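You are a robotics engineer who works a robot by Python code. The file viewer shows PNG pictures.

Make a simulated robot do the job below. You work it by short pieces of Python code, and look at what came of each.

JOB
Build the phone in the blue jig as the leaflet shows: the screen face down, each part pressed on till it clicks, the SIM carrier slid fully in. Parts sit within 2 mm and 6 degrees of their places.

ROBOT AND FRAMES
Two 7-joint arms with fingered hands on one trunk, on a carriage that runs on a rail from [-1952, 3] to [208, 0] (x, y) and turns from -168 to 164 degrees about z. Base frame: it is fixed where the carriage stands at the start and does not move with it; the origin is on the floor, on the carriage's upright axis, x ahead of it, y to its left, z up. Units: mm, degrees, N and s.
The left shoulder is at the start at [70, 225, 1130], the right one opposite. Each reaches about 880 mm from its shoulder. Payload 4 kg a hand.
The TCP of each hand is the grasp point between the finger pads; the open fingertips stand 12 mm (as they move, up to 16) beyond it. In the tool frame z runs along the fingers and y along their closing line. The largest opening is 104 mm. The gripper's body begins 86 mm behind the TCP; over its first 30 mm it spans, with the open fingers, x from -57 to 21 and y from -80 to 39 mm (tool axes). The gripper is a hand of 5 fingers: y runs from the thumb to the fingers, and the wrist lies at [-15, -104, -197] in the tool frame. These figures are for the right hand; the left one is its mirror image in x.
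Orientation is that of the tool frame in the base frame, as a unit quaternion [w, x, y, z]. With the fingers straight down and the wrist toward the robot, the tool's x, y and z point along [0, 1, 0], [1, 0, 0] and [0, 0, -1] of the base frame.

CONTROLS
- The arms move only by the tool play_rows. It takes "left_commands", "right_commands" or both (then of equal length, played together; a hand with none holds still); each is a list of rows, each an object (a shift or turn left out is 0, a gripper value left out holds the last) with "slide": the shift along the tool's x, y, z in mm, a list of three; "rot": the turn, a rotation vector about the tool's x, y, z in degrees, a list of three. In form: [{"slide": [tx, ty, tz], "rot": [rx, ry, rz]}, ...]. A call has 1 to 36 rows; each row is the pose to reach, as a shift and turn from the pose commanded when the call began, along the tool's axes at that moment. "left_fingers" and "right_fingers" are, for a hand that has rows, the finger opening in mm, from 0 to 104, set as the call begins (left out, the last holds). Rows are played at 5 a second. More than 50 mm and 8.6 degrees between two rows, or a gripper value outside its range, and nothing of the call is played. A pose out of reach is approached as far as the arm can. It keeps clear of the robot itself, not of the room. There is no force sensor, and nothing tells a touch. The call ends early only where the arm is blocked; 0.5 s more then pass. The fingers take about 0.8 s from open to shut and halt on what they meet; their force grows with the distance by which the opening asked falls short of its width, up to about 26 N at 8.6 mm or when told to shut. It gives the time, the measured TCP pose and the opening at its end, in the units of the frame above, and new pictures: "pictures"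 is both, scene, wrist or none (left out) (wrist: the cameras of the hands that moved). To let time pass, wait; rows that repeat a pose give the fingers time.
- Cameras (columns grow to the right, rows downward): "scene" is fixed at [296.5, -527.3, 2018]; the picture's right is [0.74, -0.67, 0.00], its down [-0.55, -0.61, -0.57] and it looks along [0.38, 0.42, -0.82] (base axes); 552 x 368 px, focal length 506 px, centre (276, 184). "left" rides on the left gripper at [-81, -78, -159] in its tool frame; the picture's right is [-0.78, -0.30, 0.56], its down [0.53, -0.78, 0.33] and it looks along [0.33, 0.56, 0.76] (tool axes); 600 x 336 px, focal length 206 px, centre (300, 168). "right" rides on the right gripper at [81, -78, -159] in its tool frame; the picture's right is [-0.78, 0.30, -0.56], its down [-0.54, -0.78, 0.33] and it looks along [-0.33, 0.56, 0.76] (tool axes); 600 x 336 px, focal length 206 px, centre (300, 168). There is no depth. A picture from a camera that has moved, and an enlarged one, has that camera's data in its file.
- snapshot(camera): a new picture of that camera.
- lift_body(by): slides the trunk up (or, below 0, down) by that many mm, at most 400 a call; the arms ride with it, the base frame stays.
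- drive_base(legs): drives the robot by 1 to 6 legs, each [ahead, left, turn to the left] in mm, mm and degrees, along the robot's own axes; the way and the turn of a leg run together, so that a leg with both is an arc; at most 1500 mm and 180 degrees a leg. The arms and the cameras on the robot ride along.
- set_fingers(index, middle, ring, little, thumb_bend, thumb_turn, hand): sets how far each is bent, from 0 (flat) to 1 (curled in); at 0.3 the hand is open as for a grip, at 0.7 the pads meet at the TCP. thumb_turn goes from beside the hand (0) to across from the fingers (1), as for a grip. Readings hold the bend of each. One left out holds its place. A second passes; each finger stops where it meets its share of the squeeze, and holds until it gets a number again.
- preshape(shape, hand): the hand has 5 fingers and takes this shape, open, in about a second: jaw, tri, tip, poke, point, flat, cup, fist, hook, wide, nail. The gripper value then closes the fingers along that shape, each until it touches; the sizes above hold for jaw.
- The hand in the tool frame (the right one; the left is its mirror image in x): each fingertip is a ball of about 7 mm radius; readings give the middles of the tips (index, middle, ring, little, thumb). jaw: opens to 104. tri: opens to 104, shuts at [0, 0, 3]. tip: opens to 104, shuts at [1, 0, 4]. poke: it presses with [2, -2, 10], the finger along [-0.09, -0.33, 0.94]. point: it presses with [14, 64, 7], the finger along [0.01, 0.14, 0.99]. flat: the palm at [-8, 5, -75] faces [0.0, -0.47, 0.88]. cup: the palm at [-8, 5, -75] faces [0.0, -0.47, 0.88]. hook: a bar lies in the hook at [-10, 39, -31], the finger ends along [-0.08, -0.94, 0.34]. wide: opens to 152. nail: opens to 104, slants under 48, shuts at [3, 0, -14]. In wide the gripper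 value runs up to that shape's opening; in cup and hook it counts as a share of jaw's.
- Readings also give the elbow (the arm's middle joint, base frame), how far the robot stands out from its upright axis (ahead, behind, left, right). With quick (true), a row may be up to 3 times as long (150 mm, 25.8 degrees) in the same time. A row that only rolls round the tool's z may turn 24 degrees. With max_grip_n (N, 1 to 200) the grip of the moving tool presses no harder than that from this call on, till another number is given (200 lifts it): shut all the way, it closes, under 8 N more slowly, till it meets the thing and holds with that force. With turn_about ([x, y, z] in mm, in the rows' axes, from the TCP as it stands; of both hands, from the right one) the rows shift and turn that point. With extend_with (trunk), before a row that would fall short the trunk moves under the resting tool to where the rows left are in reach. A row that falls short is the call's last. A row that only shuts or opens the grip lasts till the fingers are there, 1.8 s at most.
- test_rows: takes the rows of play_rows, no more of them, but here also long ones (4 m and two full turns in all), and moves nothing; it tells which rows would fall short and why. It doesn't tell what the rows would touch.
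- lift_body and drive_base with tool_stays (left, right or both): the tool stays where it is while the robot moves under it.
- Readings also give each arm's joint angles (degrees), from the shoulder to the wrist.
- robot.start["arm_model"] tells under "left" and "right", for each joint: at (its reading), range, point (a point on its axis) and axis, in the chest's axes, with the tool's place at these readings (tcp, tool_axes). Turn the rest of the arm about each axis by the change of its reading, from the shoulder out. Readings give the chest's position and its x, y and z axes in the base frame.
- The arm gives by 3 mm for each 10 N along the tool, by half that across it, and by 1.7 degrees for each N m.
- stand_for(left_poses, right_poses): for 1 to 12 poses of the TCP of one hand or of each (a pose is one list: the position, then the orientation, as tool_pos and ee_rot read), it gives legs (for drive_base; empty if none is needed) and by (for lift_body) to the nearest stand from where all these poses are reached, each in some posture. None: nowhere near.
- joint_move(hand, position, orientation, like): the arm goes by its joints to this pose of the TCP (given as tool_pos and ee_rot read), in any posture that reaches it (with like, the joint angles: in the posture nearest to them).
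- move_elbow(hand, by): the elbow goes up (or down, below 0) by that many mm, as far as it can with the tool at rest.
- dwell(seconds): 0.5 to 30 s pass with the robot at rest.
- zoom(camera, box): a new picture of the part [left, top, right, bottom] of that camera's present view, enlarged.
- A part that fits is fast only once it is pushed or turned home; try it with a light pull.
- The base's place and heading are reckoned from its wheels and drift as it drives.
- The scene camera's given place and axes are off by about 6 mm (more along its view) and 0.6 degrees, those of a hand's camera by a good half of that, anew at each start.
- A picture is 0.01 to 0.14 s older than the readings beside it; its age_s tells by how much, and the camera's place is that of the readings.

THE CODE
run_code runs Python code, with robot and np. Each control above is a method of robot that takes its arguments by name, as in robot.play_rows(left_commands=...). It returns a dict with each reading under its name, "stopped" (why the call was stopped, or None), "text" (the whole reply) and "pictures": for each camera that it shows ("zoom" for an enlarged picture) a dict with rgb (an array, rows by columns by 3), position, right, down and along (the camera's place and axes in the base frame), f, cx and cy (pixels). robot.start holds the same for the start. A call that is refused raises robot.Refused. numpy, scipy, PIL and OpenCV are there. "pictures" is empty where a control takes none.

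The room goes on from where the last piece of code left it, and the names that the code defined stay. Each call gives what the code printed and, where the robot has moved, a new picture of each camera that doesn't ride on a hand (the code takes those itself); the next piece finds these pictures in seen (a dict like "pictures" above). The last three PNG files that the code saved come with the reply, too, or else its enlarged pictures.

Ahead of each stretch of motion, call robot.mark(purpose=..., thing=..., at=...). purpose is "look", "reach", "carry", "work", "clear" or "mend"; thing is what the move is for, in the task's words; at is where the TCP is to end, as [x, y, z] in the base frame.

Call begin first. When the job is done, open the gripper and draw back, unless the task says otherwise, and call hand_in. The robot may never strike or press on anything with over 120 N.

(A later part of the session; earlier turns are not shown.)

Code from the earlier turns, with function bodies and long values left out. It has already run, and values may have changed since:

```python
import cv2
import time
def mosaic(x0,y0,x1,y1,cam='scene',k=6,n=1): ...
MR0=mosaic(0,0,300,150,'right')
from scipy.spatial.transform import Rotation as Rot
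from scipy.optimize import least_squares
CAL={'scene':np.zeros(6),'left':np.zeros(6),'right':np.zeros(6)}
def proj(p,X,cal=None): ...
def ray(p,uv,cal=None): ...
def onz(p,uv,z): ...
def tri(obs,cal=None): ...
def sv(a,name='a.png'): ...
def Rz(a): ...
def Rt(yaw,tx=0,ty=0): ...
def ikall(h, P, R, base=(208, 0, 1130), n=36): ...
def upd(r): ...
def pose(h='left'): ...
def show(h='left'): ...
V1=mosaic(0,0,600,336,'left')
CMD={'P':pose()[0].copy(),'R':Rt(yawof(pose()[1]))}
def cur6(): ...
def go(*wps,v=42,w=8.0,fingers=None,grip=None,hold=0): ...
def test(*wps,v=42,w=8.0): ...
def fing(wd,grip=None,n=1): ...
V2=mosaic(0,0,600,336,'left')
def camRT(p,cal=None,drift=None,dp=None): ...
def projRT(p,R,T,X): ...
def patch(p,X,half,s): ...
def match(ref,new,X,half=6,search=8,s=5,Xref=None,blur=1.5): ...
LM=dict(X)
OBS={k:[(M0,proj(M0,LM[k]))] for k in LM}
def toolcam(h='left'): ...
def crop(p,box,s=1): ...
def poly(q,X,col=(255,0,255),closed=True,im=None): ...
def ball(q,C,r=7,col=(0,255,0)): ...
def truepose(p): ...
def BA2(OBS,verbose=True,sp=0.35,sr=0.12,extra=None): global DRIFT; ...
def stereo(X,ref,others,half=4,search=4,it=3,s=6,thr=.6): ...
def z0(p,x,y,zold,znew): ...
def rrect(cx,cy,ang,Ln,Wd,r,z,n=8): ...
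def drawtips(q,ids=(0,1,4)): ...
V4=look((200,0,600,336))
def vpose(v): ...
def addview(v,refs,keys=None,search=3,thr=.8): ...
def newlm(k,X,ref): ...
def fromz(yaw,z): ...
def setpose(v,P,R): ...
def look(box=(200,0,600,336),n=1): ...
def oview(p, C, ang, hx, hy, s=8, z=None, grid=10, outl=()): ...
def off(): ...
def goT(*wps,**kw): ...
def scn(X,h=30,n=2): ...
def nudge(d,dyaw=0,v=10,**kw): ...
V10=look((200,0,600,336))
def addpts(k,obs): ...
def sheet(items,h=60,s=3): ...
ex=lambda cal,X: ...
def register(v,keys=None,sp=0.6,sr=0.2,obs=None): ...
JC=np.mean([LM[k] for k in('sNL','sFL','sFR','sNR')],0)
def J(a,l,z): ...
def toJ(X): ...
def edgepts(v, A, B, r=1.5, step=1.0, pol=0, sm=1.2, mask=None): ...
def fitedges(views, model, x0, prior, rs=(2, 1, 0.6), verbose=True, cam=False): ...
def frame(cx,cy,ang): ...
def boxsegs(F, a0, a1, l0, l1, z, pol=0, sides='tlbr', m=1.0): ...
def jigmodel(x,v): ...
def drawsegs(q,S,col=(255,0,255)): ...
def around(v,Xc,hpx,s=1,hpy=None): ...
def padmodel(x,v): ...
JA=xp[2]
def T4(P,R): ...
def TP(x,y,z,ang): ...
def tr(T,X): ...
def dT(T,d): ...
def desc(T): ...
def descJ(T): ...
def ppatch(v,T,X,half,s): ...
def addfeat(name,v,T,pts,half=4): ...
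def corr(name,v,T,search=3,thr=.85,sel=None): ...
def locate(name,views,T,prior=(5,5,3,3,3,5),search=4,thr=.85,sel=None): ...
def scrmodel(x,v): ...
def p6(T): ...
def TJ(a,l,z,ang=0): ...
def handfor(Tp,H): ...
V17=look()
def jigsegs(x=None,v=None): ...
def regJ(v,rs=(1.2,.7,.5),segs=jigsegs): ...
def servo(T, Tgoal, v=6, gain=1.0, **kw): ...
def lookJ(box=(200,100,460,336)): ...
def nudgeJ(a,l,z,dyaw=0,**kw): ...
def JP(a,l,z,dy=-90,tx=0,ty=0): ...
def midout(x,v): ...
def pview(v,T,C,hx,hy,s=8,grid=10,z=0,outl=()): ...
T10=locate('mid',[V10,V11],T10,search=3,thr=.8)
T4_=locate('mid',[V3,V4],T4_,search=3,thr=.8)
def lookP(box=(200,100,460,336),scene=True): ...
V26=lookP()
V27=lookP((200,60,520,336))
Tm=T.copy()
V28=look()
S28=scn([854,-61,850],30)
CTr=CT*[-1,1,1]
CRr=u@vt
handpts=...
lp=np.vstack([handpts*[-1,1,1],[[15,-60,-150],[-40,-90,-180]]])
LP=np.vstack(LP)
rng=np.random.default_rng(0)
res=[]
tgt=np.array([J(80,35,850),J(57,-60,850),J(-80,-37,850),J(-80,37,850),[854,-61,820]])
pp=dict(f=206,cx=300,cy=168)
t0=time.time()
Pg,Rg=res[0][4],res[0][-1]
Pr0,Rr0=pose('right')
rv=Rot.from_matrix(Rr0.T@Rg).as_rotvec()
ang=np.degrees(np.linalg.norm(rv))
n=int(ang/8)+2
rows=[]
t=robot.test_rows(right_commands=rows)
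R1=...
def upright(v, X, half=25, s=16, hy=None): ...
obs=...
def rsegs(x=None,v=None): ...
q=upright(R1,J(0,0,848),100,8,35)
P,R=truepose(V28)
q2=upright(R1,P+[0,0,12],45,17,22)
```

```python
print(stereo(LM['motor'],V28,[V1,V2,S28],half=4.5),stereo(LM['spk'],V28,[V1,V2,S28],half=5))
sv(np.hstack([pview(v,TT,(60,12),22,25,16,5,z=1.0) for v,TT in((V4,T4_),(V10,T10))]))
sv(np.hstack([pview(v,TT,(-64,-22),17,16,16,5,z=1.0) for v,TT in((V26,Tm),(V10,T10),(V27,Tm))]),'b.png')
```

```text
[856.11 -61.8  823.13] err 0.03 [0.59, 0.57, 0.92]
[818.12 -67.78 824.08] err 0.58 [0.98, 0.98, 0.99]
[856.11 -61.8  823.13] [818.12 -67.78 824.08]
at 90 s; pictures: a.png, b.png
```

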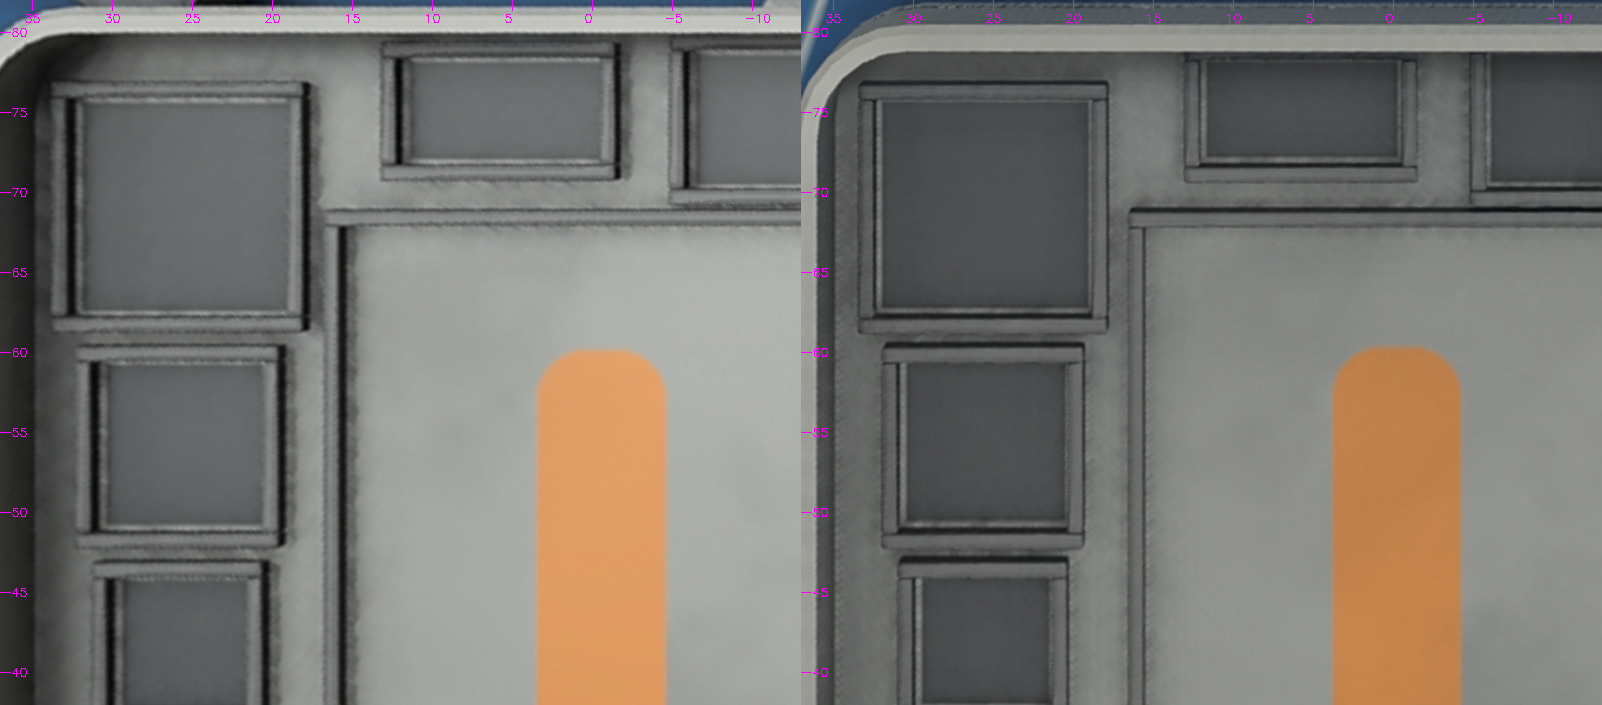

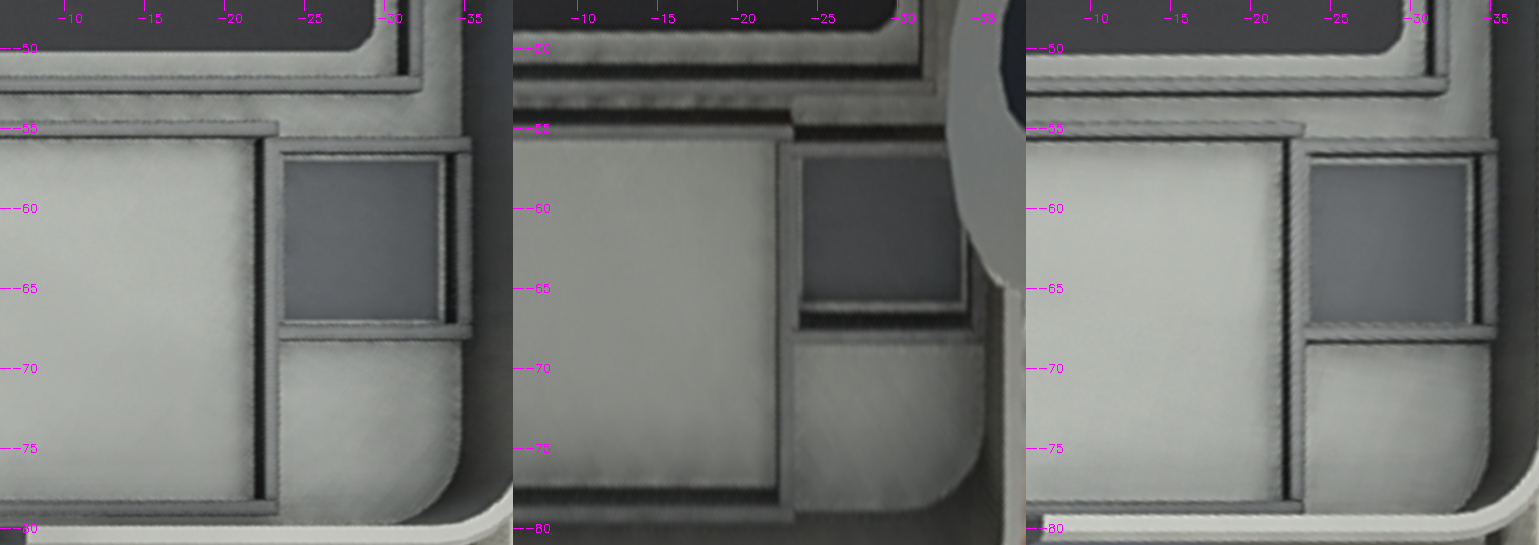

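```python
PK={'camB':(69.1,25.7),'camS':(54.05,25.7),'camG':(41.6,25.7),'ear':(75.05,5.75),'sens':(74.45,-10.15),'motor':(-61.95,-29.0)}
def redc(v,X,z):
    im=oview(v,[X[0],X[1],z],0,9,9,12,grid=0).astype(int); m=(im[...,0]>im[...,1]*1.7)&(im[...,0]>70); i,j=np.nonzero(m)
    return np.array([X[0]+9-i.mean()/12,X[1]+9-j.mean()/12,z]),2*np.sqrt(m.sum()/np.pi)/12
print(LM['motor'],[redc(v,LM['motor'],823) for v in (V28,V1,V2,S28)])
Xm,e=tri([(v,proj(v,redc(v,LM['motor'],823)[0])) for v in (V28,V1,V2,S28)]); print(Xm,e)
def side(X,half=30,s=14,hy=None,tips=None):
    uv=proj(R1,np.array(X,float))/6; rad=int(half*206/np.linalg.norm(np.array(X)-R1['position'])*(1+((uv[0]-300)/206)**2)*1.25)+4
    box=[max(int(uv[0])-rad,0),max(int(uv[1])-rad,0),int(uv[0])+rad,int(uv[1])+rad]
    v=mosaic(*box,'right',n=2); 
    v['position']=R1['position']; v['_R']=R1['_R']; v['dp']=R1['dp']; v['pose']=R1['pose']; return v
def pinchpose(X,yaw,ztcp,tx=0):
    return list(np.array([X[0],X[1],ztcp])-Rt(yaw,tx)@np.array([-2.4,0,0]))+[yaw,tx]
OFF=np.array([0.3,0.6,0.3])
goT(pinchpose(Xm,5,819.5),v=10,fingers=18.5,hold=1); show()
time.sleep(1); V29=look((220,100,480,336)); addview(V29,[V28],keys=['spk','camS','camG','sim1','sim2','sNL','sFL','lens','ald','ear'],search=3); register(V29)
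Rv=side(Xm); P,R=truepose(V29)
q=around(V29,Xm,240,1.6); drawtips(q,(0,4)); q2=upright(Rv,Xm+[0,0,8],35,16,24)
sv(np.hstack([q['rgb'][:768],q2['rgb']]))
```

```text
[856.12 -61.79 823.06] [(array([855.94, -61.28, 823.  ]), np.float64(7.654772686479078)), (array([855.94, -61.45, 823.  ]), np.float64(7.089259076370915)), (array([855.9, -61.7, 823. ]), np.float64(7.237990197636511)), (array([856.  , -61.37, 823.  ]), np.float64(7.6316359471839865))]
[855.81 -61.5  823.37] 0.03869513716979586
t 92.0 at [856.1 -58.3 819.1] err [ 0.8   1.41 -0.1 ] rot err [-0.08  0.08  0.27] w 19.4
t 92.0 left [856.1 -58.3 819.1] yaw 5.27 z-axis [-0.0013, -0.0015, -1.0] w 19.4 nail 
 q [69.7, 58.9, -84.3, 106.6, 39.3, -83.0, 94.6] elbow [699.6, 259.8, 1067.1] chest [197.9, -0.4, 1131.6] 
 tips [[-3.2, 17.6, -13.9], [8.2, -4.0, -47.9], [24.6, -7.3, -54.5], [36.1, -7.9, -61.7], [-1.6, -16.9, -15.2]]
camS 0.99 [ 1.3 -0.2]; sim1 0.99 [ 1.2 -0.1]; sim2 0.98 [ 1.2 -0.2]; lens 0.95 [ 1.4 -0.2]; 
reg n 4 dp [-0.94  0.32 -0.38  0.04  0.01  0.04] rms 0.25 true [855.16 -57.98 818.72] -cmd [-0.14  1.73 -0.48]
at 92 s; pictures: scene, a.png
```

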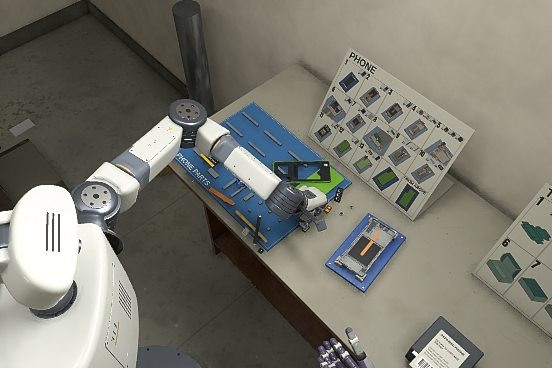

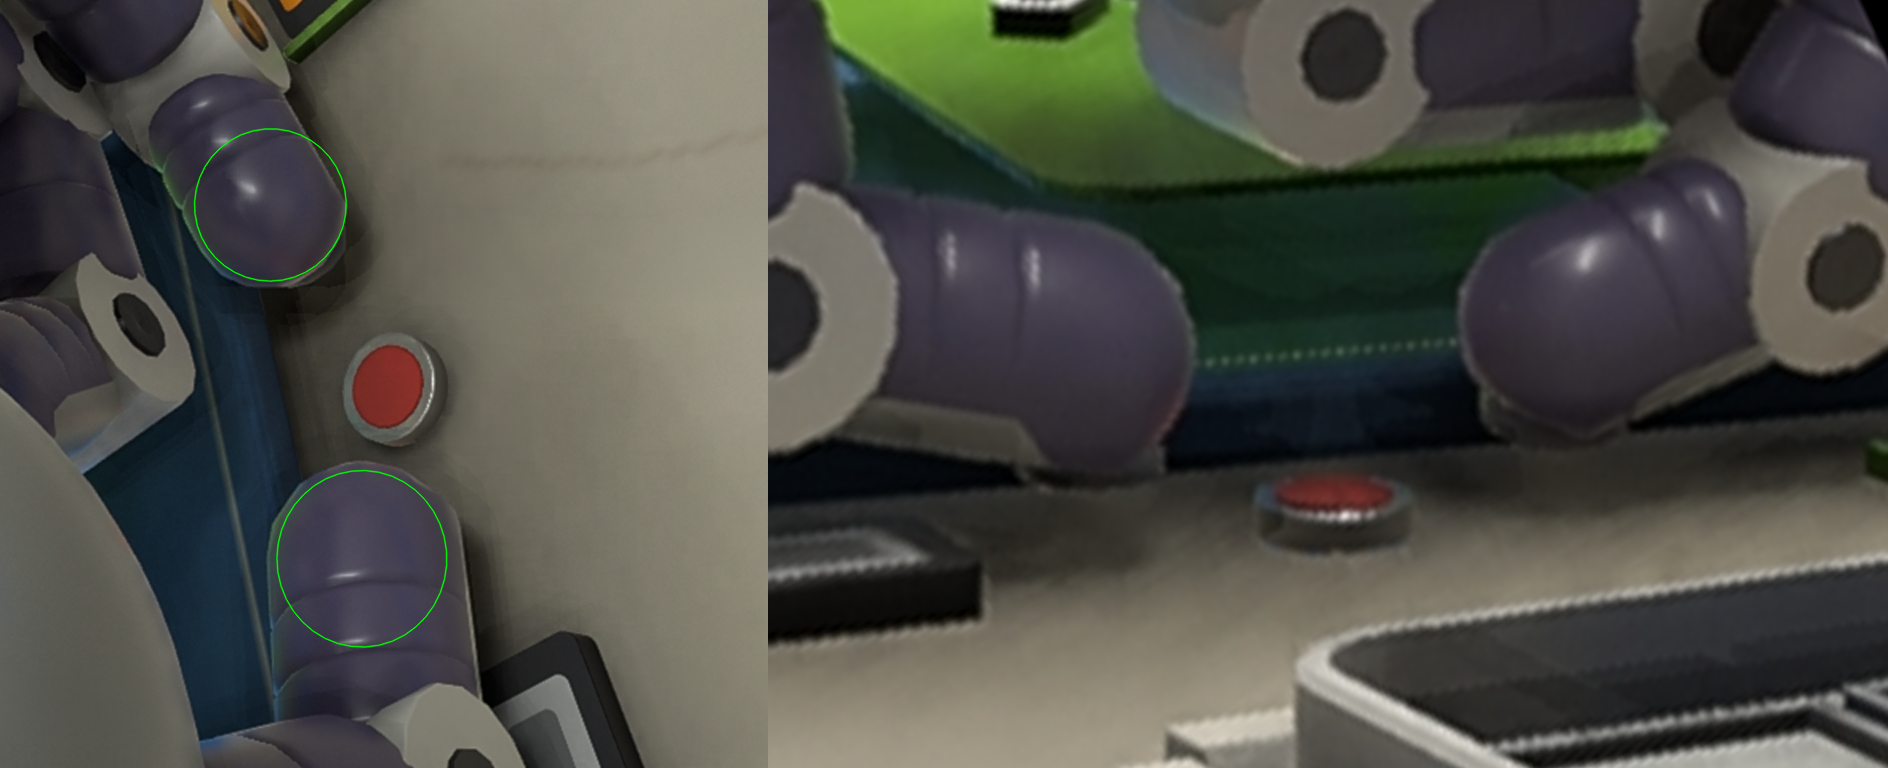

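```python
nudge([0,-0.9,-5.6],v=3)
fing(0,5,n=2)
time.sleep(1); Rv0=side(Xm)
robot.mark(purpose='carry',thing='vibration motor',at=tr(Tm,[*PK['motor'],0]).round().tolist())
nudge([0,0,24],v=8); show()
time.sleep(1); V30=look((220,100,480,336)); addview(V30,[V28],keys=['spk','camS','camG','sim1','sim2','sNL','sFL','lens','ald','ear'],search=3); register(V30)
Rv=side(Xm+[0,0,24]); P,R=truepose(V30)
q=around(V30,Xm+[0,0,24],200,1.9); q2=upright(Rv,Xm+[0,0,28],30,16,12); q3=upright(Rv0,Xm+[0,0,4],30,16,12)
sv(np.hstack([q['rgb'][:760],np.vstack([q3['rgb'],q2['rgb']])[:760]]))
```

```text
t 93.1 at [853.9 -61.  814.3] err [-1.4  -0.39  0.7 ] rot err [-0.08  0.08  0.27] w 19.4
w 3.6 [[-3.3, 6.7, -13.4], [8.3, -2.4, -54.6], [25.2, -6.4, -62.8], [36.2, -7.5, -68.0], [-2.3, -12.5, -15.0]] [-1.6  -0.29  0.3 ]
t 96.4 at [854.  -58.4 838. ] err [-1.3   2.21  0.4 ] rot err [-0.08  0.08  0.27] w 3.5
t 96.4 left [854.  -58.4 838. ] yaw 5.27 z-axis [-0.0013, -0.0015, -1.0] w 3.5 nail 
 q [71.0, 59.4, -82.8, 107.8, 40.9, -85.2, 93.4] elbow [698.5, 262.0, 1071.5] chest [197.9, -0.3, 1131.6] 
 tips [[-3.3, 6.7, -13.4], [8.5, -3.1, -57.2], [25.1, -6.7, -64.9], [36.8, -5.4, -69.4], [-2.7, -13.1, -14.9]]
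spk 1.00 [-1.1 -0.7]; camS 0.99 [-0.5  0.2]; camG 0.99 [-0.5  0.3]; sim1 0.99 [-0.5  0.1]; sim2 0.99 [-0.4  0.1]; lens 0.99 [-0.5 -0. ]; 
reg n 6 dp [ 0.98  0.33 -0.23 -0.05  0.14 -0.21] rms 1.32 true [854.98 -58.07 837.77] -cmd [-0.32  2.54  0.17]
at 96 s; pictures: scene, a.png
```

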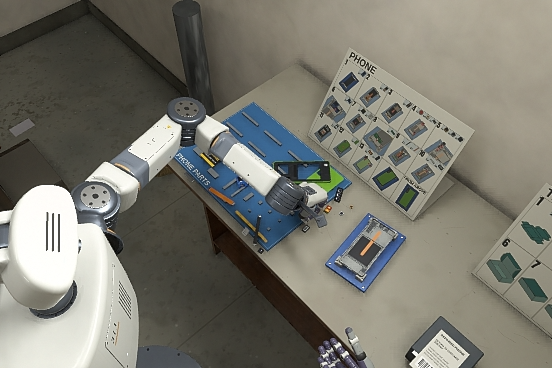

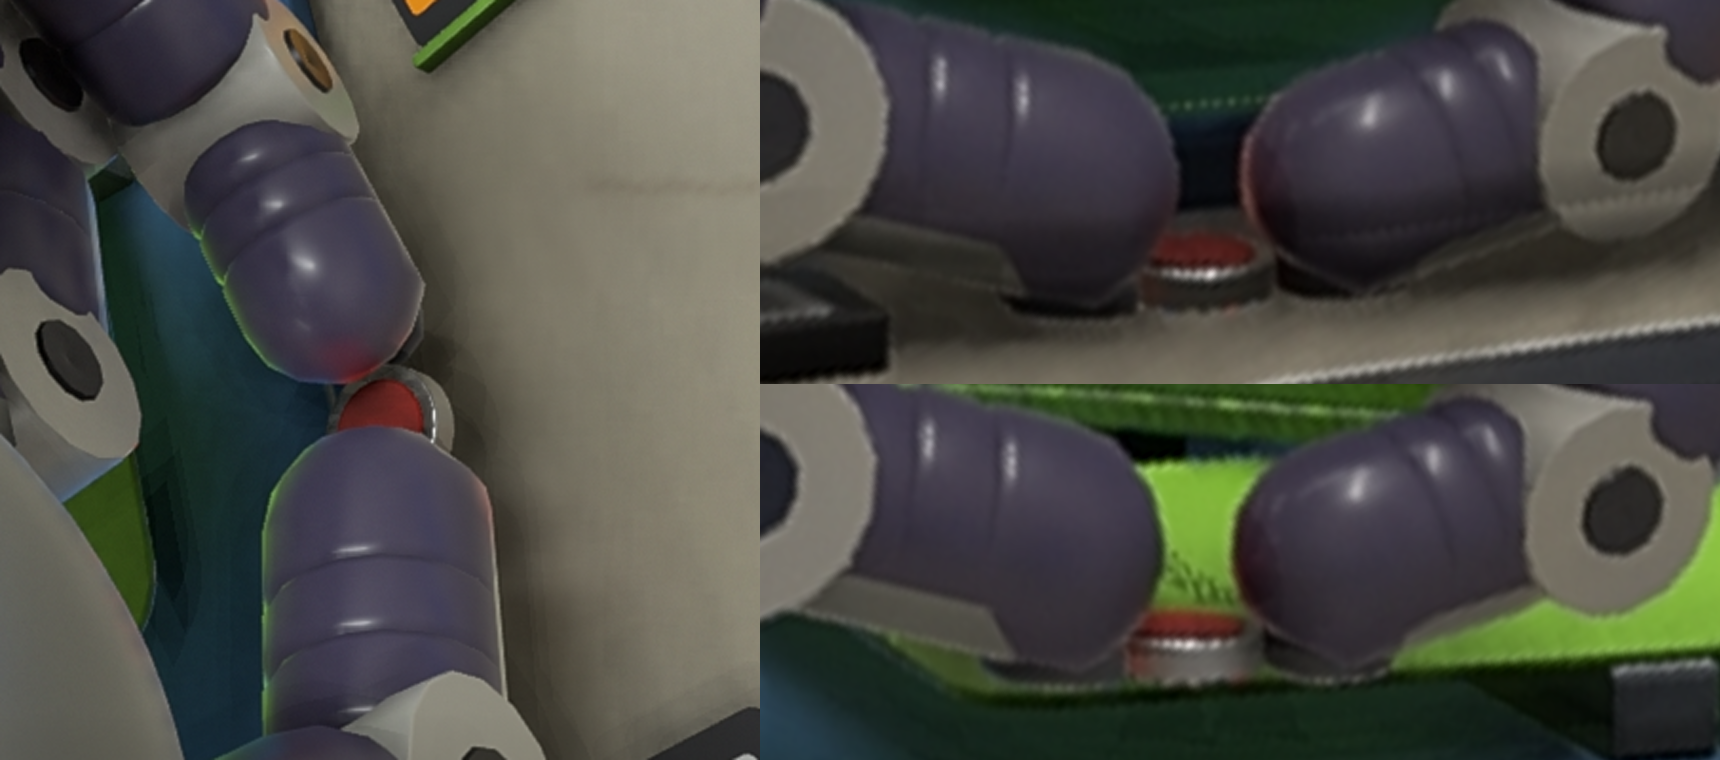

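```python
OBS['spk']=[o for o in OBS['spk'] if o[0] is not V30]; register(V30); P,R=truepose(V30)
def circ(r,z,n=32): t=np.linspace(0,2*np.pi,n,endpoint=False); return np.stack([r*np.cos(t),r*np.sin(t),0*t+z],-1)
def rect(a,l,z,c=(0,0)): return np.array([[a/2,l/2,0],[-a/2,l/2,0],[-a/2,-l/2,0],[a/2,-l/2,0]])+[c[0],c[1],z]
# part frames: origin at the middle of the underside
SH={'motor':[circ(5,0),circ(5,2.9),circ(3.85,3.0)]}
q=around(V30,Xm+[0,0,24],200,1.9); Xh=onz(q,(382,421),P[2]+9.5); Th=T4(Xh-[0,0,3],Rz(JA)); H=np.linalg.inv(T4(P,R))@Th; print(H[:3,3])
def tview(v,Xc,half,px=500,hy=None):
    q=upright(v,Xc,half,px/2/half,hy); return q
def overlay(name,T,views,half=12,px=560,extra=(),raw=True):
    rows=[[],[]]
    for v in views:
        q=tview(v,T[:3,3]+[0,0,2],half,px); rows[0].append(q['rgb'].copy())
        for o in SH[name]: poly(q,tr(T,o),(0,255,0))
        for o in extra: poly(q,o,(255,0,255))
        rows[1].append(q['rgb'])
    return np.vstack([np.hstack(r) for r in (rows if raw else rows[1:])])
def pocket(name,sa,sl=None): return [tr(Tm,rect(sa,sl or sa,1.1,PK[name]))]
sv(overlay('motor',Th,[V30,Rv],raw=False),'b.png')
def TM(a,l,z,ang=0): return Tm@TP(a,l,z,ang)
def level(T): d=desc(T); return TP(*d[:4])
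g=handfor(level(TM(*PK['motor'],9)),H); g[3]=8.2; g[4:]=0; g[:3]=TM(*PK['motor'],9)[:3,3]-Rt(8.2)@H[:3,3]; print(g)
OFF=np.array([-0.3,0.6,0.3])
goT([853,-80,868,6],[g[0]+3,g[1]+20,868,8.2],list(g),v=30,hold=1)
def lookM(box=(220,100,480,336)):
    # view registered on the jig and on the mid frame
    v=lookJ(box); cs=corr('mid',v,Tm,3,.85)
    if len(cs)>=3: register(v,obs=[(tr(Tm,c[0]),c[1]) for c in cs])
    regJ(v,rs=(1.0,.6,.5)) if len(cs)<4 else None
    return v
V31=lookM(); Th=T4(*truepose(V31))@H; print('in frame',desc(np.linalg.inv(Tm)@Th)); Rv=side(Th[:3,3]); S31=scn(Th[:3,3],15)
sv(overlay('motor',Th,[V31,Rv,S31],16,500,pocket('motor',10.7)))
```

```text
reg n 5 dp [ 0.13 -0.3   0.42  0.02  0.   -0.01] rms 0.29 true [854.13 -58.7  838.42] -cmd [-1.17  1.91  0.82]
[-2.17 -1.64 -6.5 ]
[ 831.03 -261.96  852.03    8.2     0.      0.  ]
t 98.7 at [ 830.3 -263.4  853.2] err [-1.03 -0.84  1.47] rot err [ 0.01 -0.16  0.08] w 3.5
fit [ 1.1   1.55 -1.35 -0.01  0.03 -0.07] n 93 inl 0.90 mad 0.03
true [ 831.4  -261.85  851.85] -cmd [0.06 0.71 0.12]
in frame [-61.59 -28.94   8.81   2.85  -0.34   0.07]
at 99 s; pictures: scene, b.png, a.png
```

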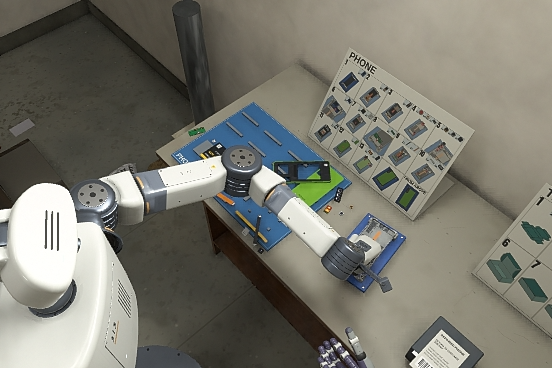

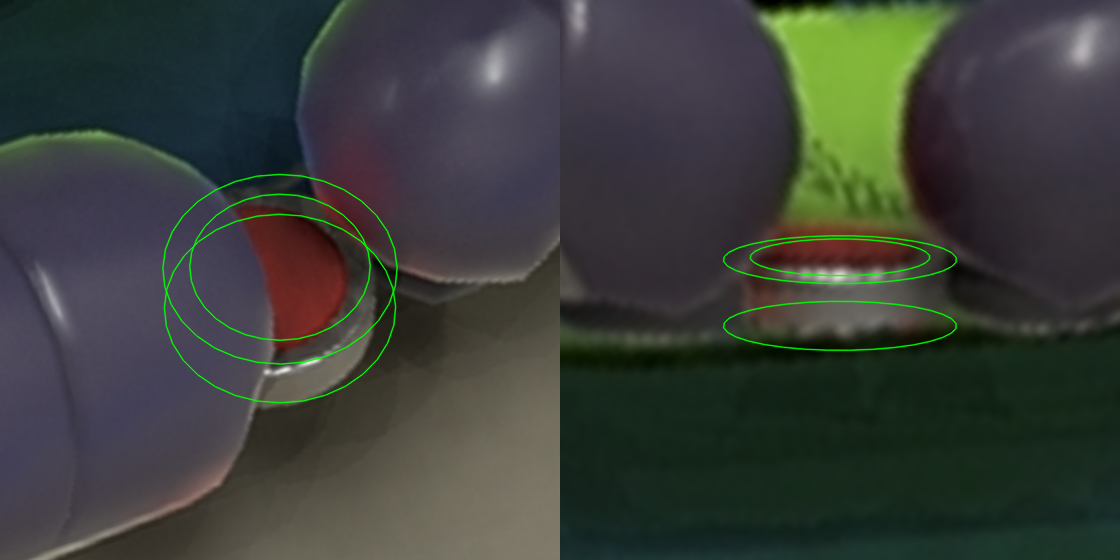

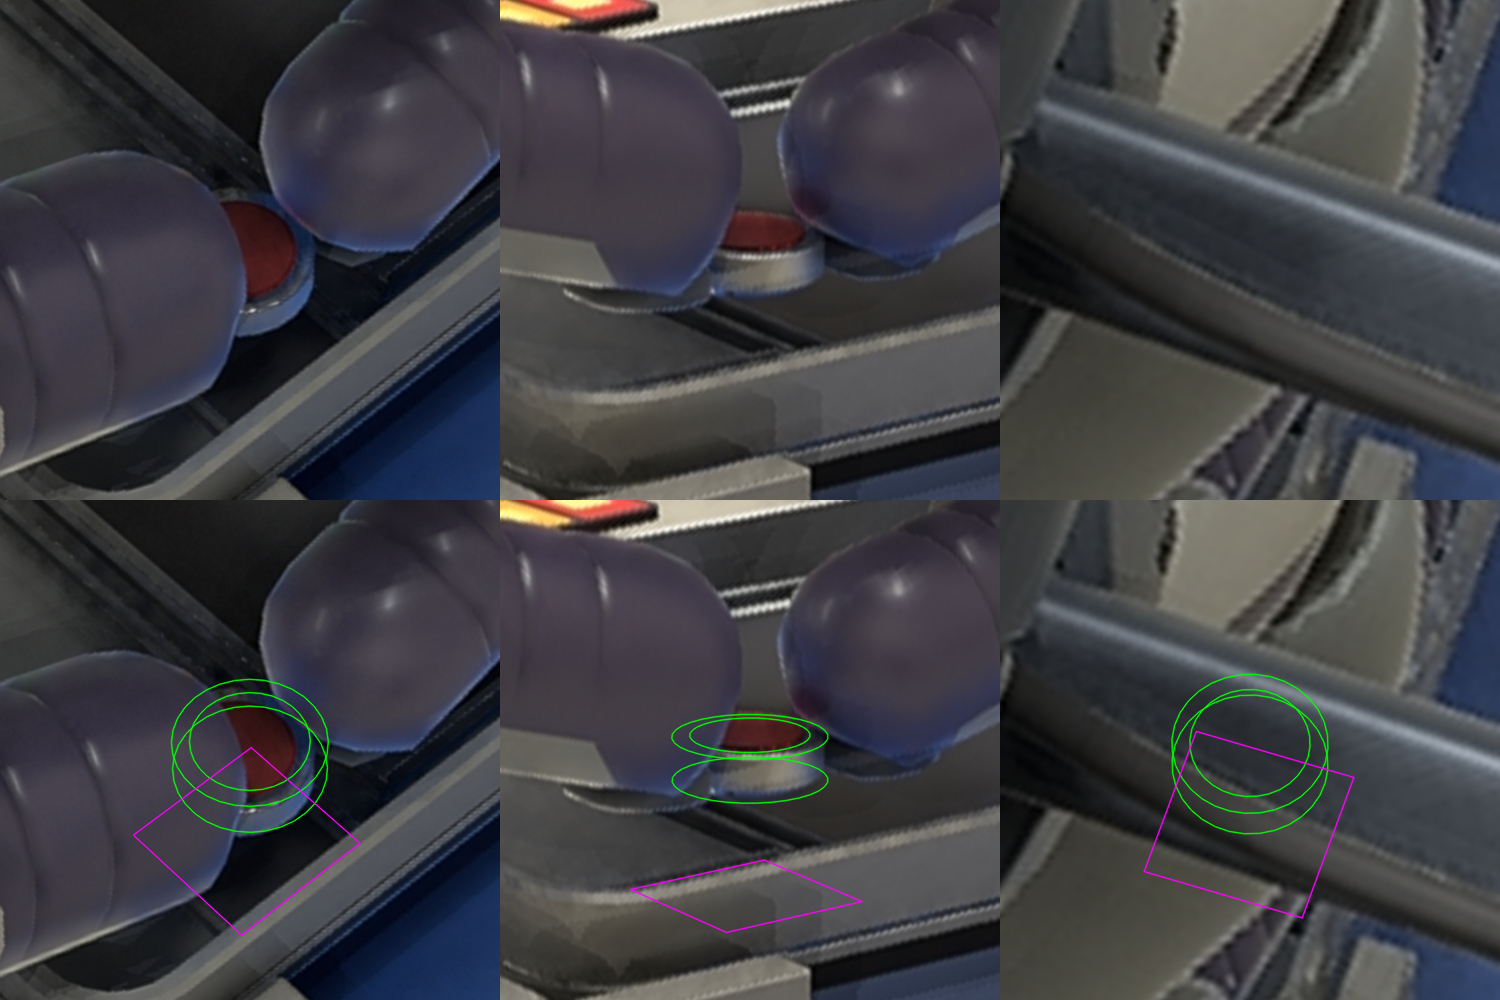

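```python
def rsegs(x=None,v=None):
    F=frame(JC[0],JC[1],JA); S=[]
    for sa in(1,-1): S+=boxsegs(F,*sorted([sa*66.9,sa*81.9]),-42.45,-38.65,849.9,1,'r',m=.6)
    for sl in(1,-1): S+=boxsegs(F,-86.9,-83.1,*sorted([sl*22.45,sl*37.45]),849.9,1,'b',m=.6)
    Fm=lambda a,l,z:tr(Tm,[a,l,z])
    S+=boxsegs(Fm,-30,60,-4,4,0,1,'lr',5)+boxsegs(Fm,-50,21.2,-30,30,0,-1,'l',4)+boxsegs(Fm,-70,45,-37,37,5.7,1,'r',1)
    for A,B,pol in (((-66.9,-42.45,846.3),(-66.9,-42.45,849.6),0),((66.9,-42.45,846.3),(66.9,-42.45,849.6),0),((81.9,-42.45,846.3),(81.9,-42.45,849.6),0)): pass
    return S
cor=[(J(-66.9,-42.45,849.9)),(J(-81.9,-42.45,849.9)),(J(66.9,-42.45,849.9)),(J(81.9,-42.45,849.9)),(J(-86.9,-22.45,849.9)),(J(-86.9,37.45,849.9)),(J(-86.9,22.45,849.9)),tr(Tm,[-30,0,0]),tr(Tm,[60,0,0]),tr(Tm,[21.2,30,0])]
ims=[]
for c in cor:
    q=upright(R1,c,5,30); cv2.drawMarker(q['rgb'],(150,150),(255,0,255),cv2.MARKER_CROSS,14,1); ims.append(q['rgb'])
sv(np.vstack([np.hstack(ims[:5]),np.hstack(ims[5:])]))
```

```text
at 99 s; pictures: a.png
```

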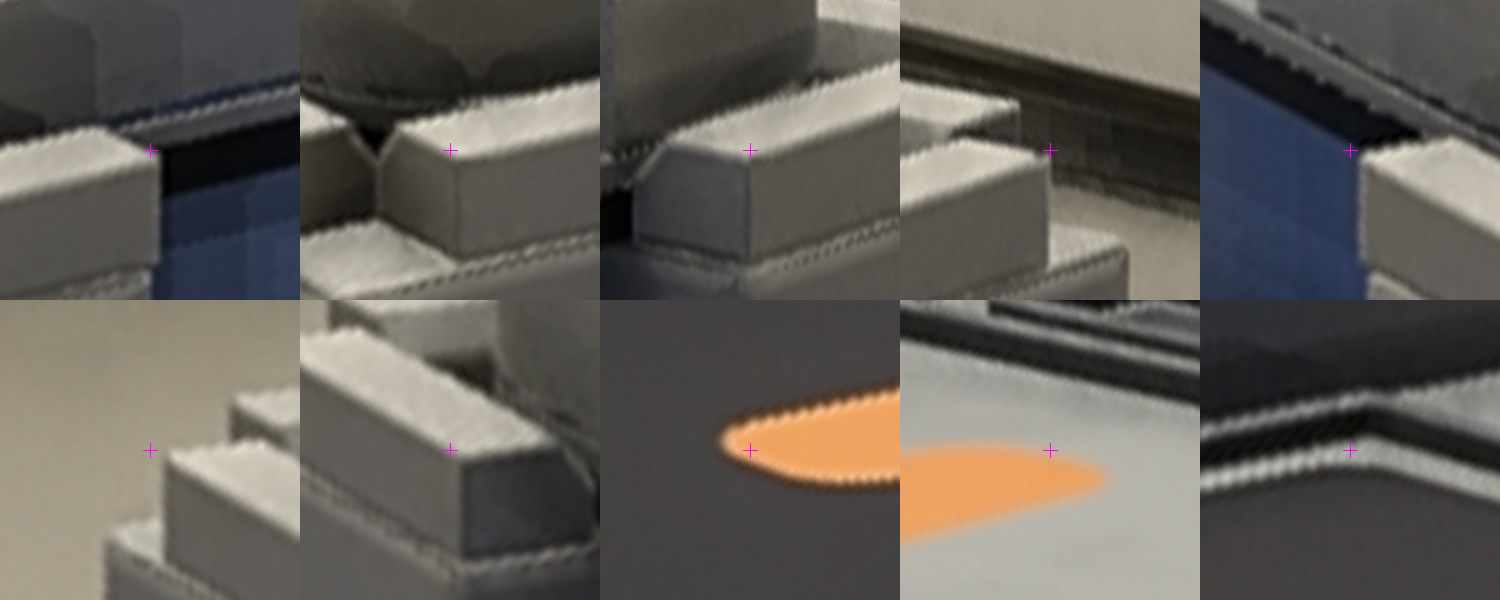

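```python
offs={0:(8,9),1:(8,11),2:(-1,10),3:(-2,10),4:(12,8),5:(16,7),6:(12,10)}
RC=[]
for i,(du,dv) in offs.items():
    q=upright(R1,cor[i],5,30); T_,d_=ray(q,(149.5+du,149.5+dv)); RC.append((cor[i],proj(R1,T_+d_*400)))
register(R1,obs=RC*3+obs[3:],sp=2,sr=.4)
def side(X=None,half=30,n=1):
    box=[10,20,230,150]
    if X is not None:
        uv=proj(R1,np.array(X,float))/6; rad=int(half*206/np.linalg.norm(np.array(X)-R1['position'])*(1+((uv[0]-300)/206)**2)*1.25)+4
        box=[max(min(box[0],int(uv[0])-rad),0),max(min(box[1],int(uv[1])-rad),0),max(box[2],int(uv[0])+rad),max(box[3],int(uv[1])+rad)]
    v=mosaic(*box,'right',n=n); v['position']=R1['position']; v['_R']=R1['_R']; v['dp']=R1['dp'].copy(); v['pose']=R1['pose']; ob=[]
    for Xc in [J(-74,-42.45,846),J(74,-42.45,846),J(-86.9,-30,846),J(-86.9,30,846),LM['sNR'],LM['sFR'],LM['sNL']]:
        a=upright(R1,Xc,8,6,3.5)['rgb']; qb=upright(v,Xc,14,6,9.5); m=cv2.matchTemplate(cv2.GaussianBlur(qb['rgb'],(0,0),1.2),cv2.GaussianBlur(a,(0,0),1.2),cv2.TM_CCOEFF_NORMED); i,j=np.unravel_index(np.argmax(m),m.shape)
        if m[i,j]<.85 or i in(0,m.shape[0]-1) or j in(0,m.shape[1]-1): continue
        di=.5*(m[i-1,j]-m[i+1,j])/(m[i-1,j]-2*m[i,j]+m[i+1,j]); dj=.5*(m[i,j-1]-m[i,j+1])/(m[i,j-1]-2*m[i,j]+m[i,j+1])
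        T_,d_=ray(qb,(qb['cx']-.5+j+dj-36,qb['cy']-.5+i+di-36)); ob.append((Xc,proj(v,T_+d_*400)))
    if len(ob)>=2:
        Xs=np.array([o[0] for o in ob]); U=np.array([o[1] for o in ob]); d0=R1['dp']
        s=least_squares(lambda d:np.r_[((projRT(v,*camRT(v,dp=d),Xs)-U)/.3).ravel(),(d-d0)/[1,1,1,.15,.15,.15]],d0,loss='soft_l1'); v['dp']=s.x
        if abs(s.x-d0)[:3].max()>.5: print('side reg',len(ob),s.x-d0)
    else: print('side not registered')
    return v
def shift(T,items):
    # items: (view, du, dv) where the part appears du right, dv down (mm) of its outline in the upright picture
    A=[];b=[]
    for v,du,dv in items:
        q=upright(v,T[:3,3]+[0,0,2],1,2)
        if du is not None: A.append(q['_R'][:,0]); b.append(du)
        if dv is not None: A.append(q['_R'][:,1]); b.append(dv)
    A=np.vstack([A,.02*np.eye(3)]); d=np.linalg.lstsq(A,np.r_[b,0,0,0],rcond=None)[0]; print('shift',d,'res',(A@d)[:len(b)]-b); return dT(T,np.r_[d,0,0,0])
Rv=side(Th[:3,3]); Th=shift(Th,[(V31,-0.95,0.35),(Rv,-0.55,-0.65)]); print('in frame',desc(np.linalg.inv(Tm)@Th))
sv(overlay('motor',Th,[V31,Rv],9,500,raw=False))
```

```text
reg n 28 dp [-0.49  1.36 -0.45  0.01 -0.23 -0.04] rms 1.10 true [ 682.81 -540.84  957.65] -cmd [-148.52 -278.28  105.92]
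side reg 7 [-0.65  0.07  0.58 -0.13  0.14 -0.07]
shift [-1.17 -0.48  0.94] res [ 0.26 -0.05 -0.26  0.03]
in frame [-62.82 -29.25   9.75   2.85  -0.34   0.07]
at 99 s; pictures: a.png
```

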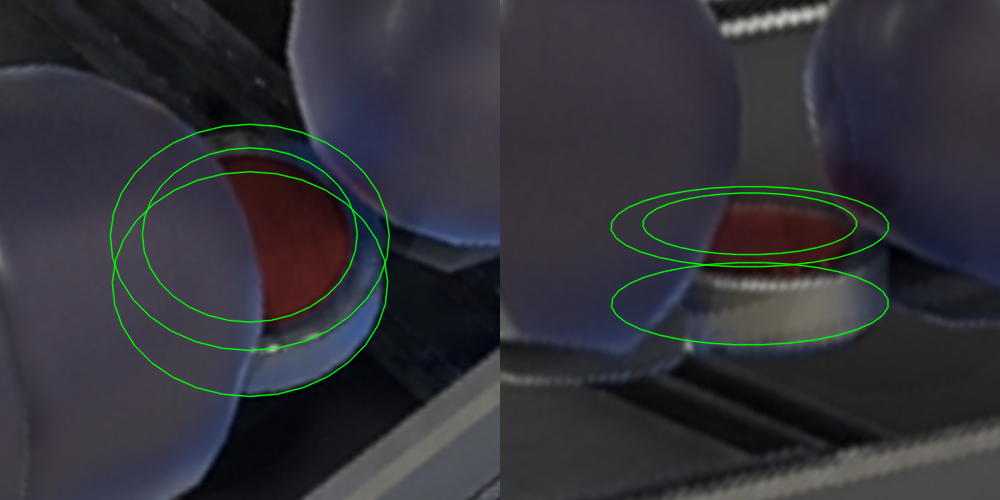

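```python
SH['motor']=[circ(5,0),circ(5,2.55),circ(3.8,2.6)]
Th=shift(Th,[(V31,-0.15,0.1),(Rv,-0.1,0.25)]); H=np.linalg.inv(T4(*truepose(V31)))@Th; print(H[:3,3])
def inM(T): d=desc(np.linalg.inv(Tm)@T); return d
e=inM(Th); nudgeJ(PK['motor'][0]-e[0],PK['motor'][1]-e[1],4.0-e[2],v=3,hold=1)
V32=lookM(); Th=T4(*truepose(V32))@H; print('in frame',inM(Th)); Rv=side(Th[:3,3])
sv(overlay('motor',Th,[V32,Rv],12,600,pocket('motor',10.7),raw=False))
```

```text
shift [-0.06  0.15 -0.3 ] res [ 0.02 -0.   -0.02  0.  ]
[-2.32 -2.9  -7.14]
t 99.5 at [ 832.1 -263.6  846.9] err [-0.11 -1.25  0.63] rot err [ 0.01 -0.16  0.08] w 3.5
fit [ 0.47 -0.11  0.45 -0.18 -0.03  0.  ] n 49 inl 0.59 mad 0.20
true [ 832.57 -263.71  847.35] -cmd [ 0.36 -1.36  1.08]
in frame [-61.95 -31.07   4.97   2.93  -0.36  -0.11]
side reg 6 [-0.89 -0.06  0.23 -0.1   0.12 -0.12]
at 100 s; pictures: scene, a.png
```

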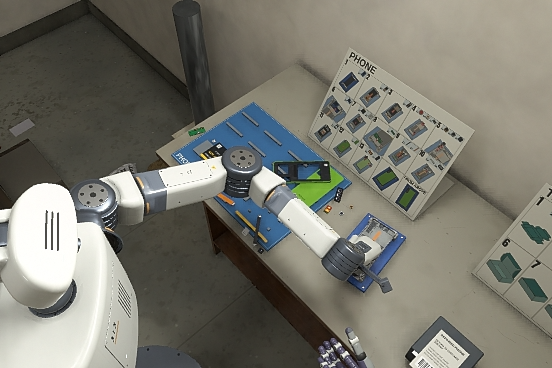

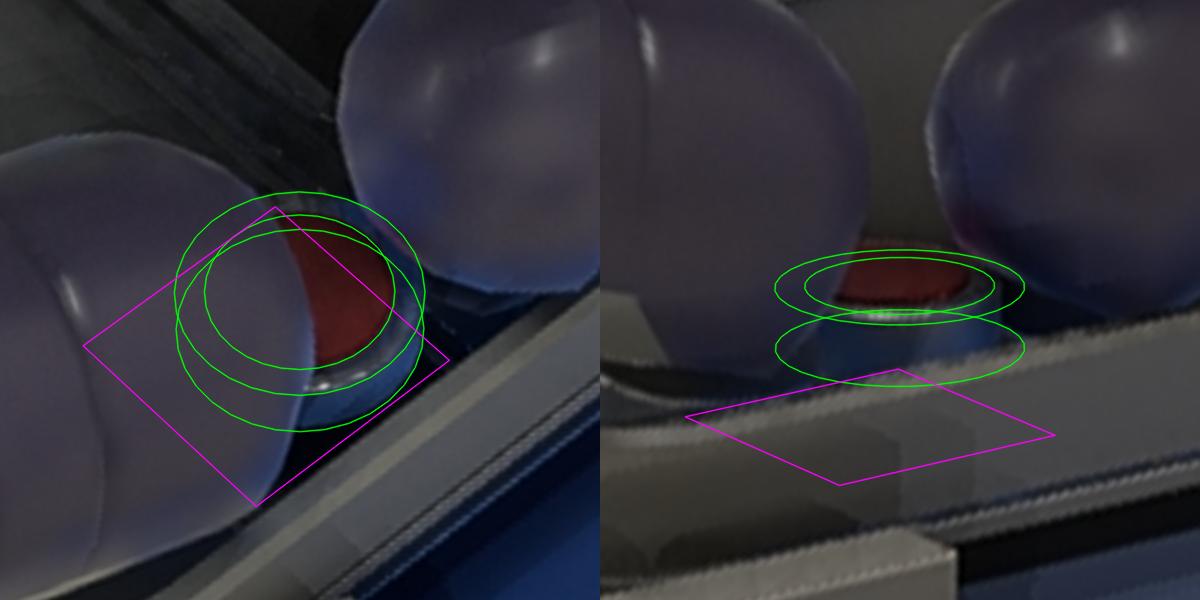

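```python
COVER=set()
def allsegs(x=None,v=None):
    Fm=lambda a,l,z:tr(Tm,[a,l,z]); S=jigsegs()
    if 'batt' not in COVER: S+=boxsegs(Fm,-30,22,-4,4,0,1,'lr',4)+boxsegs(Fm,-50,21.2,-30,30,0,-1,'tb',3)
    if 'main' not in COVER: S+=boxsegs(Fm,26,60,-4,4,0,1,'lr',4)
    if 'rear' not in COVER:
        S+=boxsegs(Fm,-74,47,-37,-35.2,5.75,1,'lr',1)+boxsegs(Fm,-74,74,35.2,37,5.75,1,'lr',1)+boxsegs(Fm,79.7,81.5,-30,30,5.75,1,'tb',1)+boxsegs(Fm,-81.5,-79.7,7,30,5.75,1,'tb',1)+boxsegs(Fm,-81.5,-79.7,-30,-7,5.75,1,'tb',1)
    return S
LASTDP=[V31['dp'].copy()]
def regM(v):
    cs=corr('mid',v,Tm,3,.9); ob=[(tr(Tm,c[0]),c[1]) for c in cs]
    v['dp']=np.zeros(6)
    for k in('sNL','sFL','sFR','sNR'):
        bestm=(None,.8)
        for p,uv0 in OBS[k]:
            if p is V17 or p is V1 or p is MR0:
                uv,sc,d=match(p,v,LM[k],half=5,search=3.5,Xref=onz(p,uv0,LM[k][2]))
                if sc>bestm[1]: bestm=(uv,sc)
        if bestm[0] is not None: ob.append((LM[k],bestm[0]))
    cands=[LASTDP[-1]*[1,1,1,0,0,0]]
    if ob:
        import io,contextlib
        with contextlib.redirect_stdout(io.StringIO()): register(v,obs=ob,sp=1,sr=.12)
        cands.append(v['dp'].copy())
    bestx=None
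    for c in cands:
        x=fitedges([v],allsegs,c,np.array([.8,.8,1.,.1,.1,.1]),rs=(.9,.6,.45),cam=True,verbose=False); v['dp']=x; n=0
        for A,B,pol in allsegs():
            t,U,N,k=edgepts(v,A,B,.45,pol=pol)
            if len(t): n+=(abs(((proj(v,A+np.outer(t,B-A))-U)*N).sum(1)/k)<.15).sum()
        if bestx is None or n>bestx[1]: bestx=(x,n)
    v['dp']=bestx[0]; LASTDP.append(bestx[0].copy()); print('regM pts',len(ob),'inl',bestx[1],'dp',v['dp'],'true',truepose(v)[0],'-cmd',truepose(v)[0]-CMD['P'])
def lookM(box=(200,60,500,336)):
    v=lookJ(box); regM(v); return v
regM(V31); V32=lookM(); Th=T4(*truepose(V32))@H; print('in frame',inM(Th))
q=crop(V32,(300,200,1800,1650)); drawsegs(q,allsegs()); sv(cv2.resize(q['rgb'],None,fx=.7,fy=.7,interpolation=cv2.INTER_AREA),'b.png')
sv(overlay('motor',Th,[V32,Rv],12,500,pocket('motor',10.7),raw=False))
```

```text
regM pts 3 inl 388 dp [ 0.6   0.99  0.3  -0.38  0.52  0.13] true [ 830.9  -262.41  853.5 ] -cmd [-1.31 -0.06  7.22]
regM pts 3 inl 334 dp [-0.45  0.64  2.36 -0.56  0.5   0.12] true [ 831.65 -262.96  849.26] -cmd [-0.57 -0.61  2.98]
in frame [-62.68 -30.17   6.91   3.05   0.23  -0.37]
at 100 s; pictures: b.png, a.png
```

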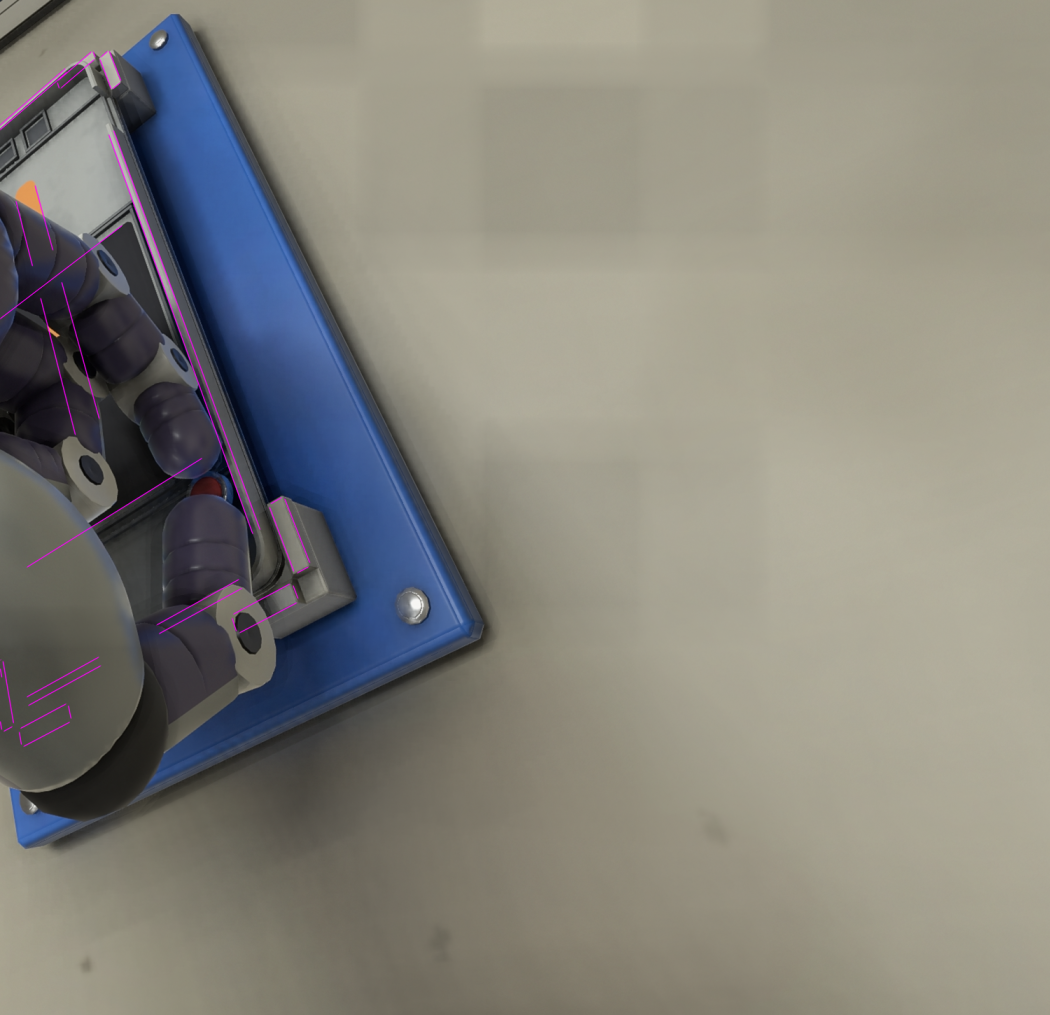

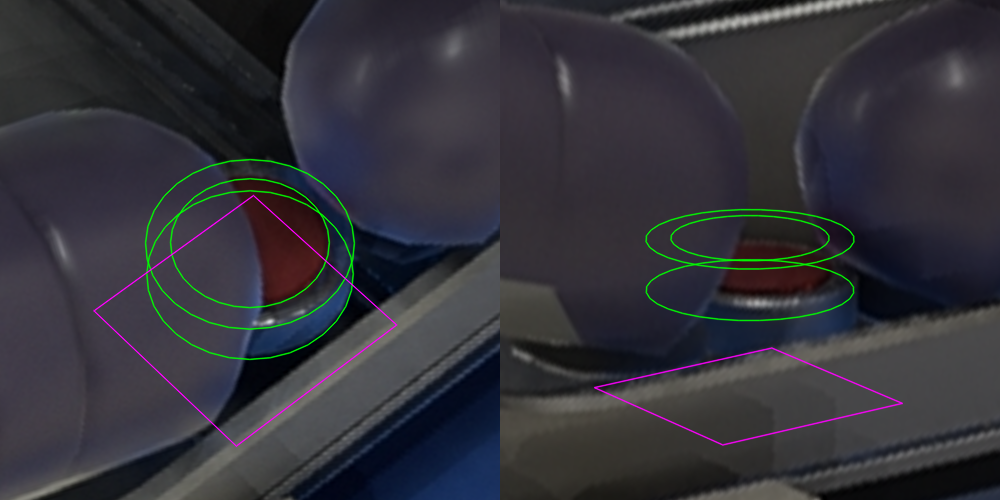

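```python
def fitcam(v,segs,x0,sp=(1.2,1.2,1.2,.1,.1,.1),rs=(.9,.6,.45)):
    x=np.array(x0,float)
    for r in rs:
        v['dp']=x; Xs=[];Us=[];Ns=[];ks=[];ws=[]
        for A,B,pol in segs:
            t,U,N,k=edgepts(v,A,B,r,pol=pol)
            if len(t)>1: Xs.append(A+np.outer(t,B-A)); Us.append(U); Ns.append(N); ks.append(k); ws.append(np.full(len(t),1/np.sqrt(max(len(t),8)/3)))
        Xs,Us,Ns,ks,ws=map(np.concatenate,(Xs,Us,Ns,ks,ws))
        e=lambda x:((projRT(v,*camRT(v,dp=x),Xs)-Us)*Ns).sum(1)/ks
        def f(x): z=e(x)/.12; return np.r_[np.sign(z)*np.sqrt(np.log1p(z*z))*ws,x/sp]
        x=least_squares(f,x).x
    v['dp']=x; return x,(ws**2*(abs(e(x))<.15)).sum()
def regM(v):
    cs=corr('mid',v,Tm,3,.9); ob=[(tr(Tm,c[0]),c[1]) for c in cs]; v['dp']=np.zeros(6)
    for k in('sNL','sFL','sFR','sNR'):
        bestm=(None,.8)
        for p,uv0 in OBS[k]:
            if p is V17 or p is V1 or p is MR0:
                uv,sc,d=match(p,v,LM[k],half=5,search=3.5,Xref=onz(p,uv0,LM[k][2]))
                if sc>bestm[1]: bestm=(uv,sc)
        if bestm[0] is not None: ob.append((LM[k],bestm[0]))
    cands=[LASTDP[-1]*[1,1,1,0,0,0],np.zeros(6)]
    if ob:
        import io,contextlib
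        with contextlib.redirect_stdout(io.StringIO()): register(v,obs=ob,sp=1,sr=.1)
        cands.append(v['dp'].copy())
    x,n=max([fitcam(v,allsegs(),c) for c in cands],key=lambda r:r[1])
    v['dp']=x; LASTDP.append(x.copy()); print('regM pts',len(ob),'inl %.0f'%n,'dp',x,'true',truepose(v)[0],'-cmd',truepose(v)[0]-CMD['P'])
LASTDP=[np.array([1.1,1.5,-1.3,0,0,0])]
regM(V31); regM(V32); Th=T4(*truepose(V32))@H; print('in frame',inM(Th))
sv(overlay('motor',Th,[V32,Rv],12,500,pocket('motor',10.7),raw=False))
```

```text
regM pts 3 inl 32 dp [ 1.04  1.44 -1.06 -0.11  0.13 -0.02] true [ 831.34 -261.96  852.14] -cmd [-0.88  0.38  5.87]
regM pts 3 inl 31 dp [ 0.1   1.27  0.73 -0.14  0.07 -0.05] true [ 832.2  -262.33  847.63] -cmd [-0.01  0.02  1.35]
in frame [-62.1  -29.66   5.25   2.88  -0.27  -0.05]
at 100 s; pictures: a.png
```

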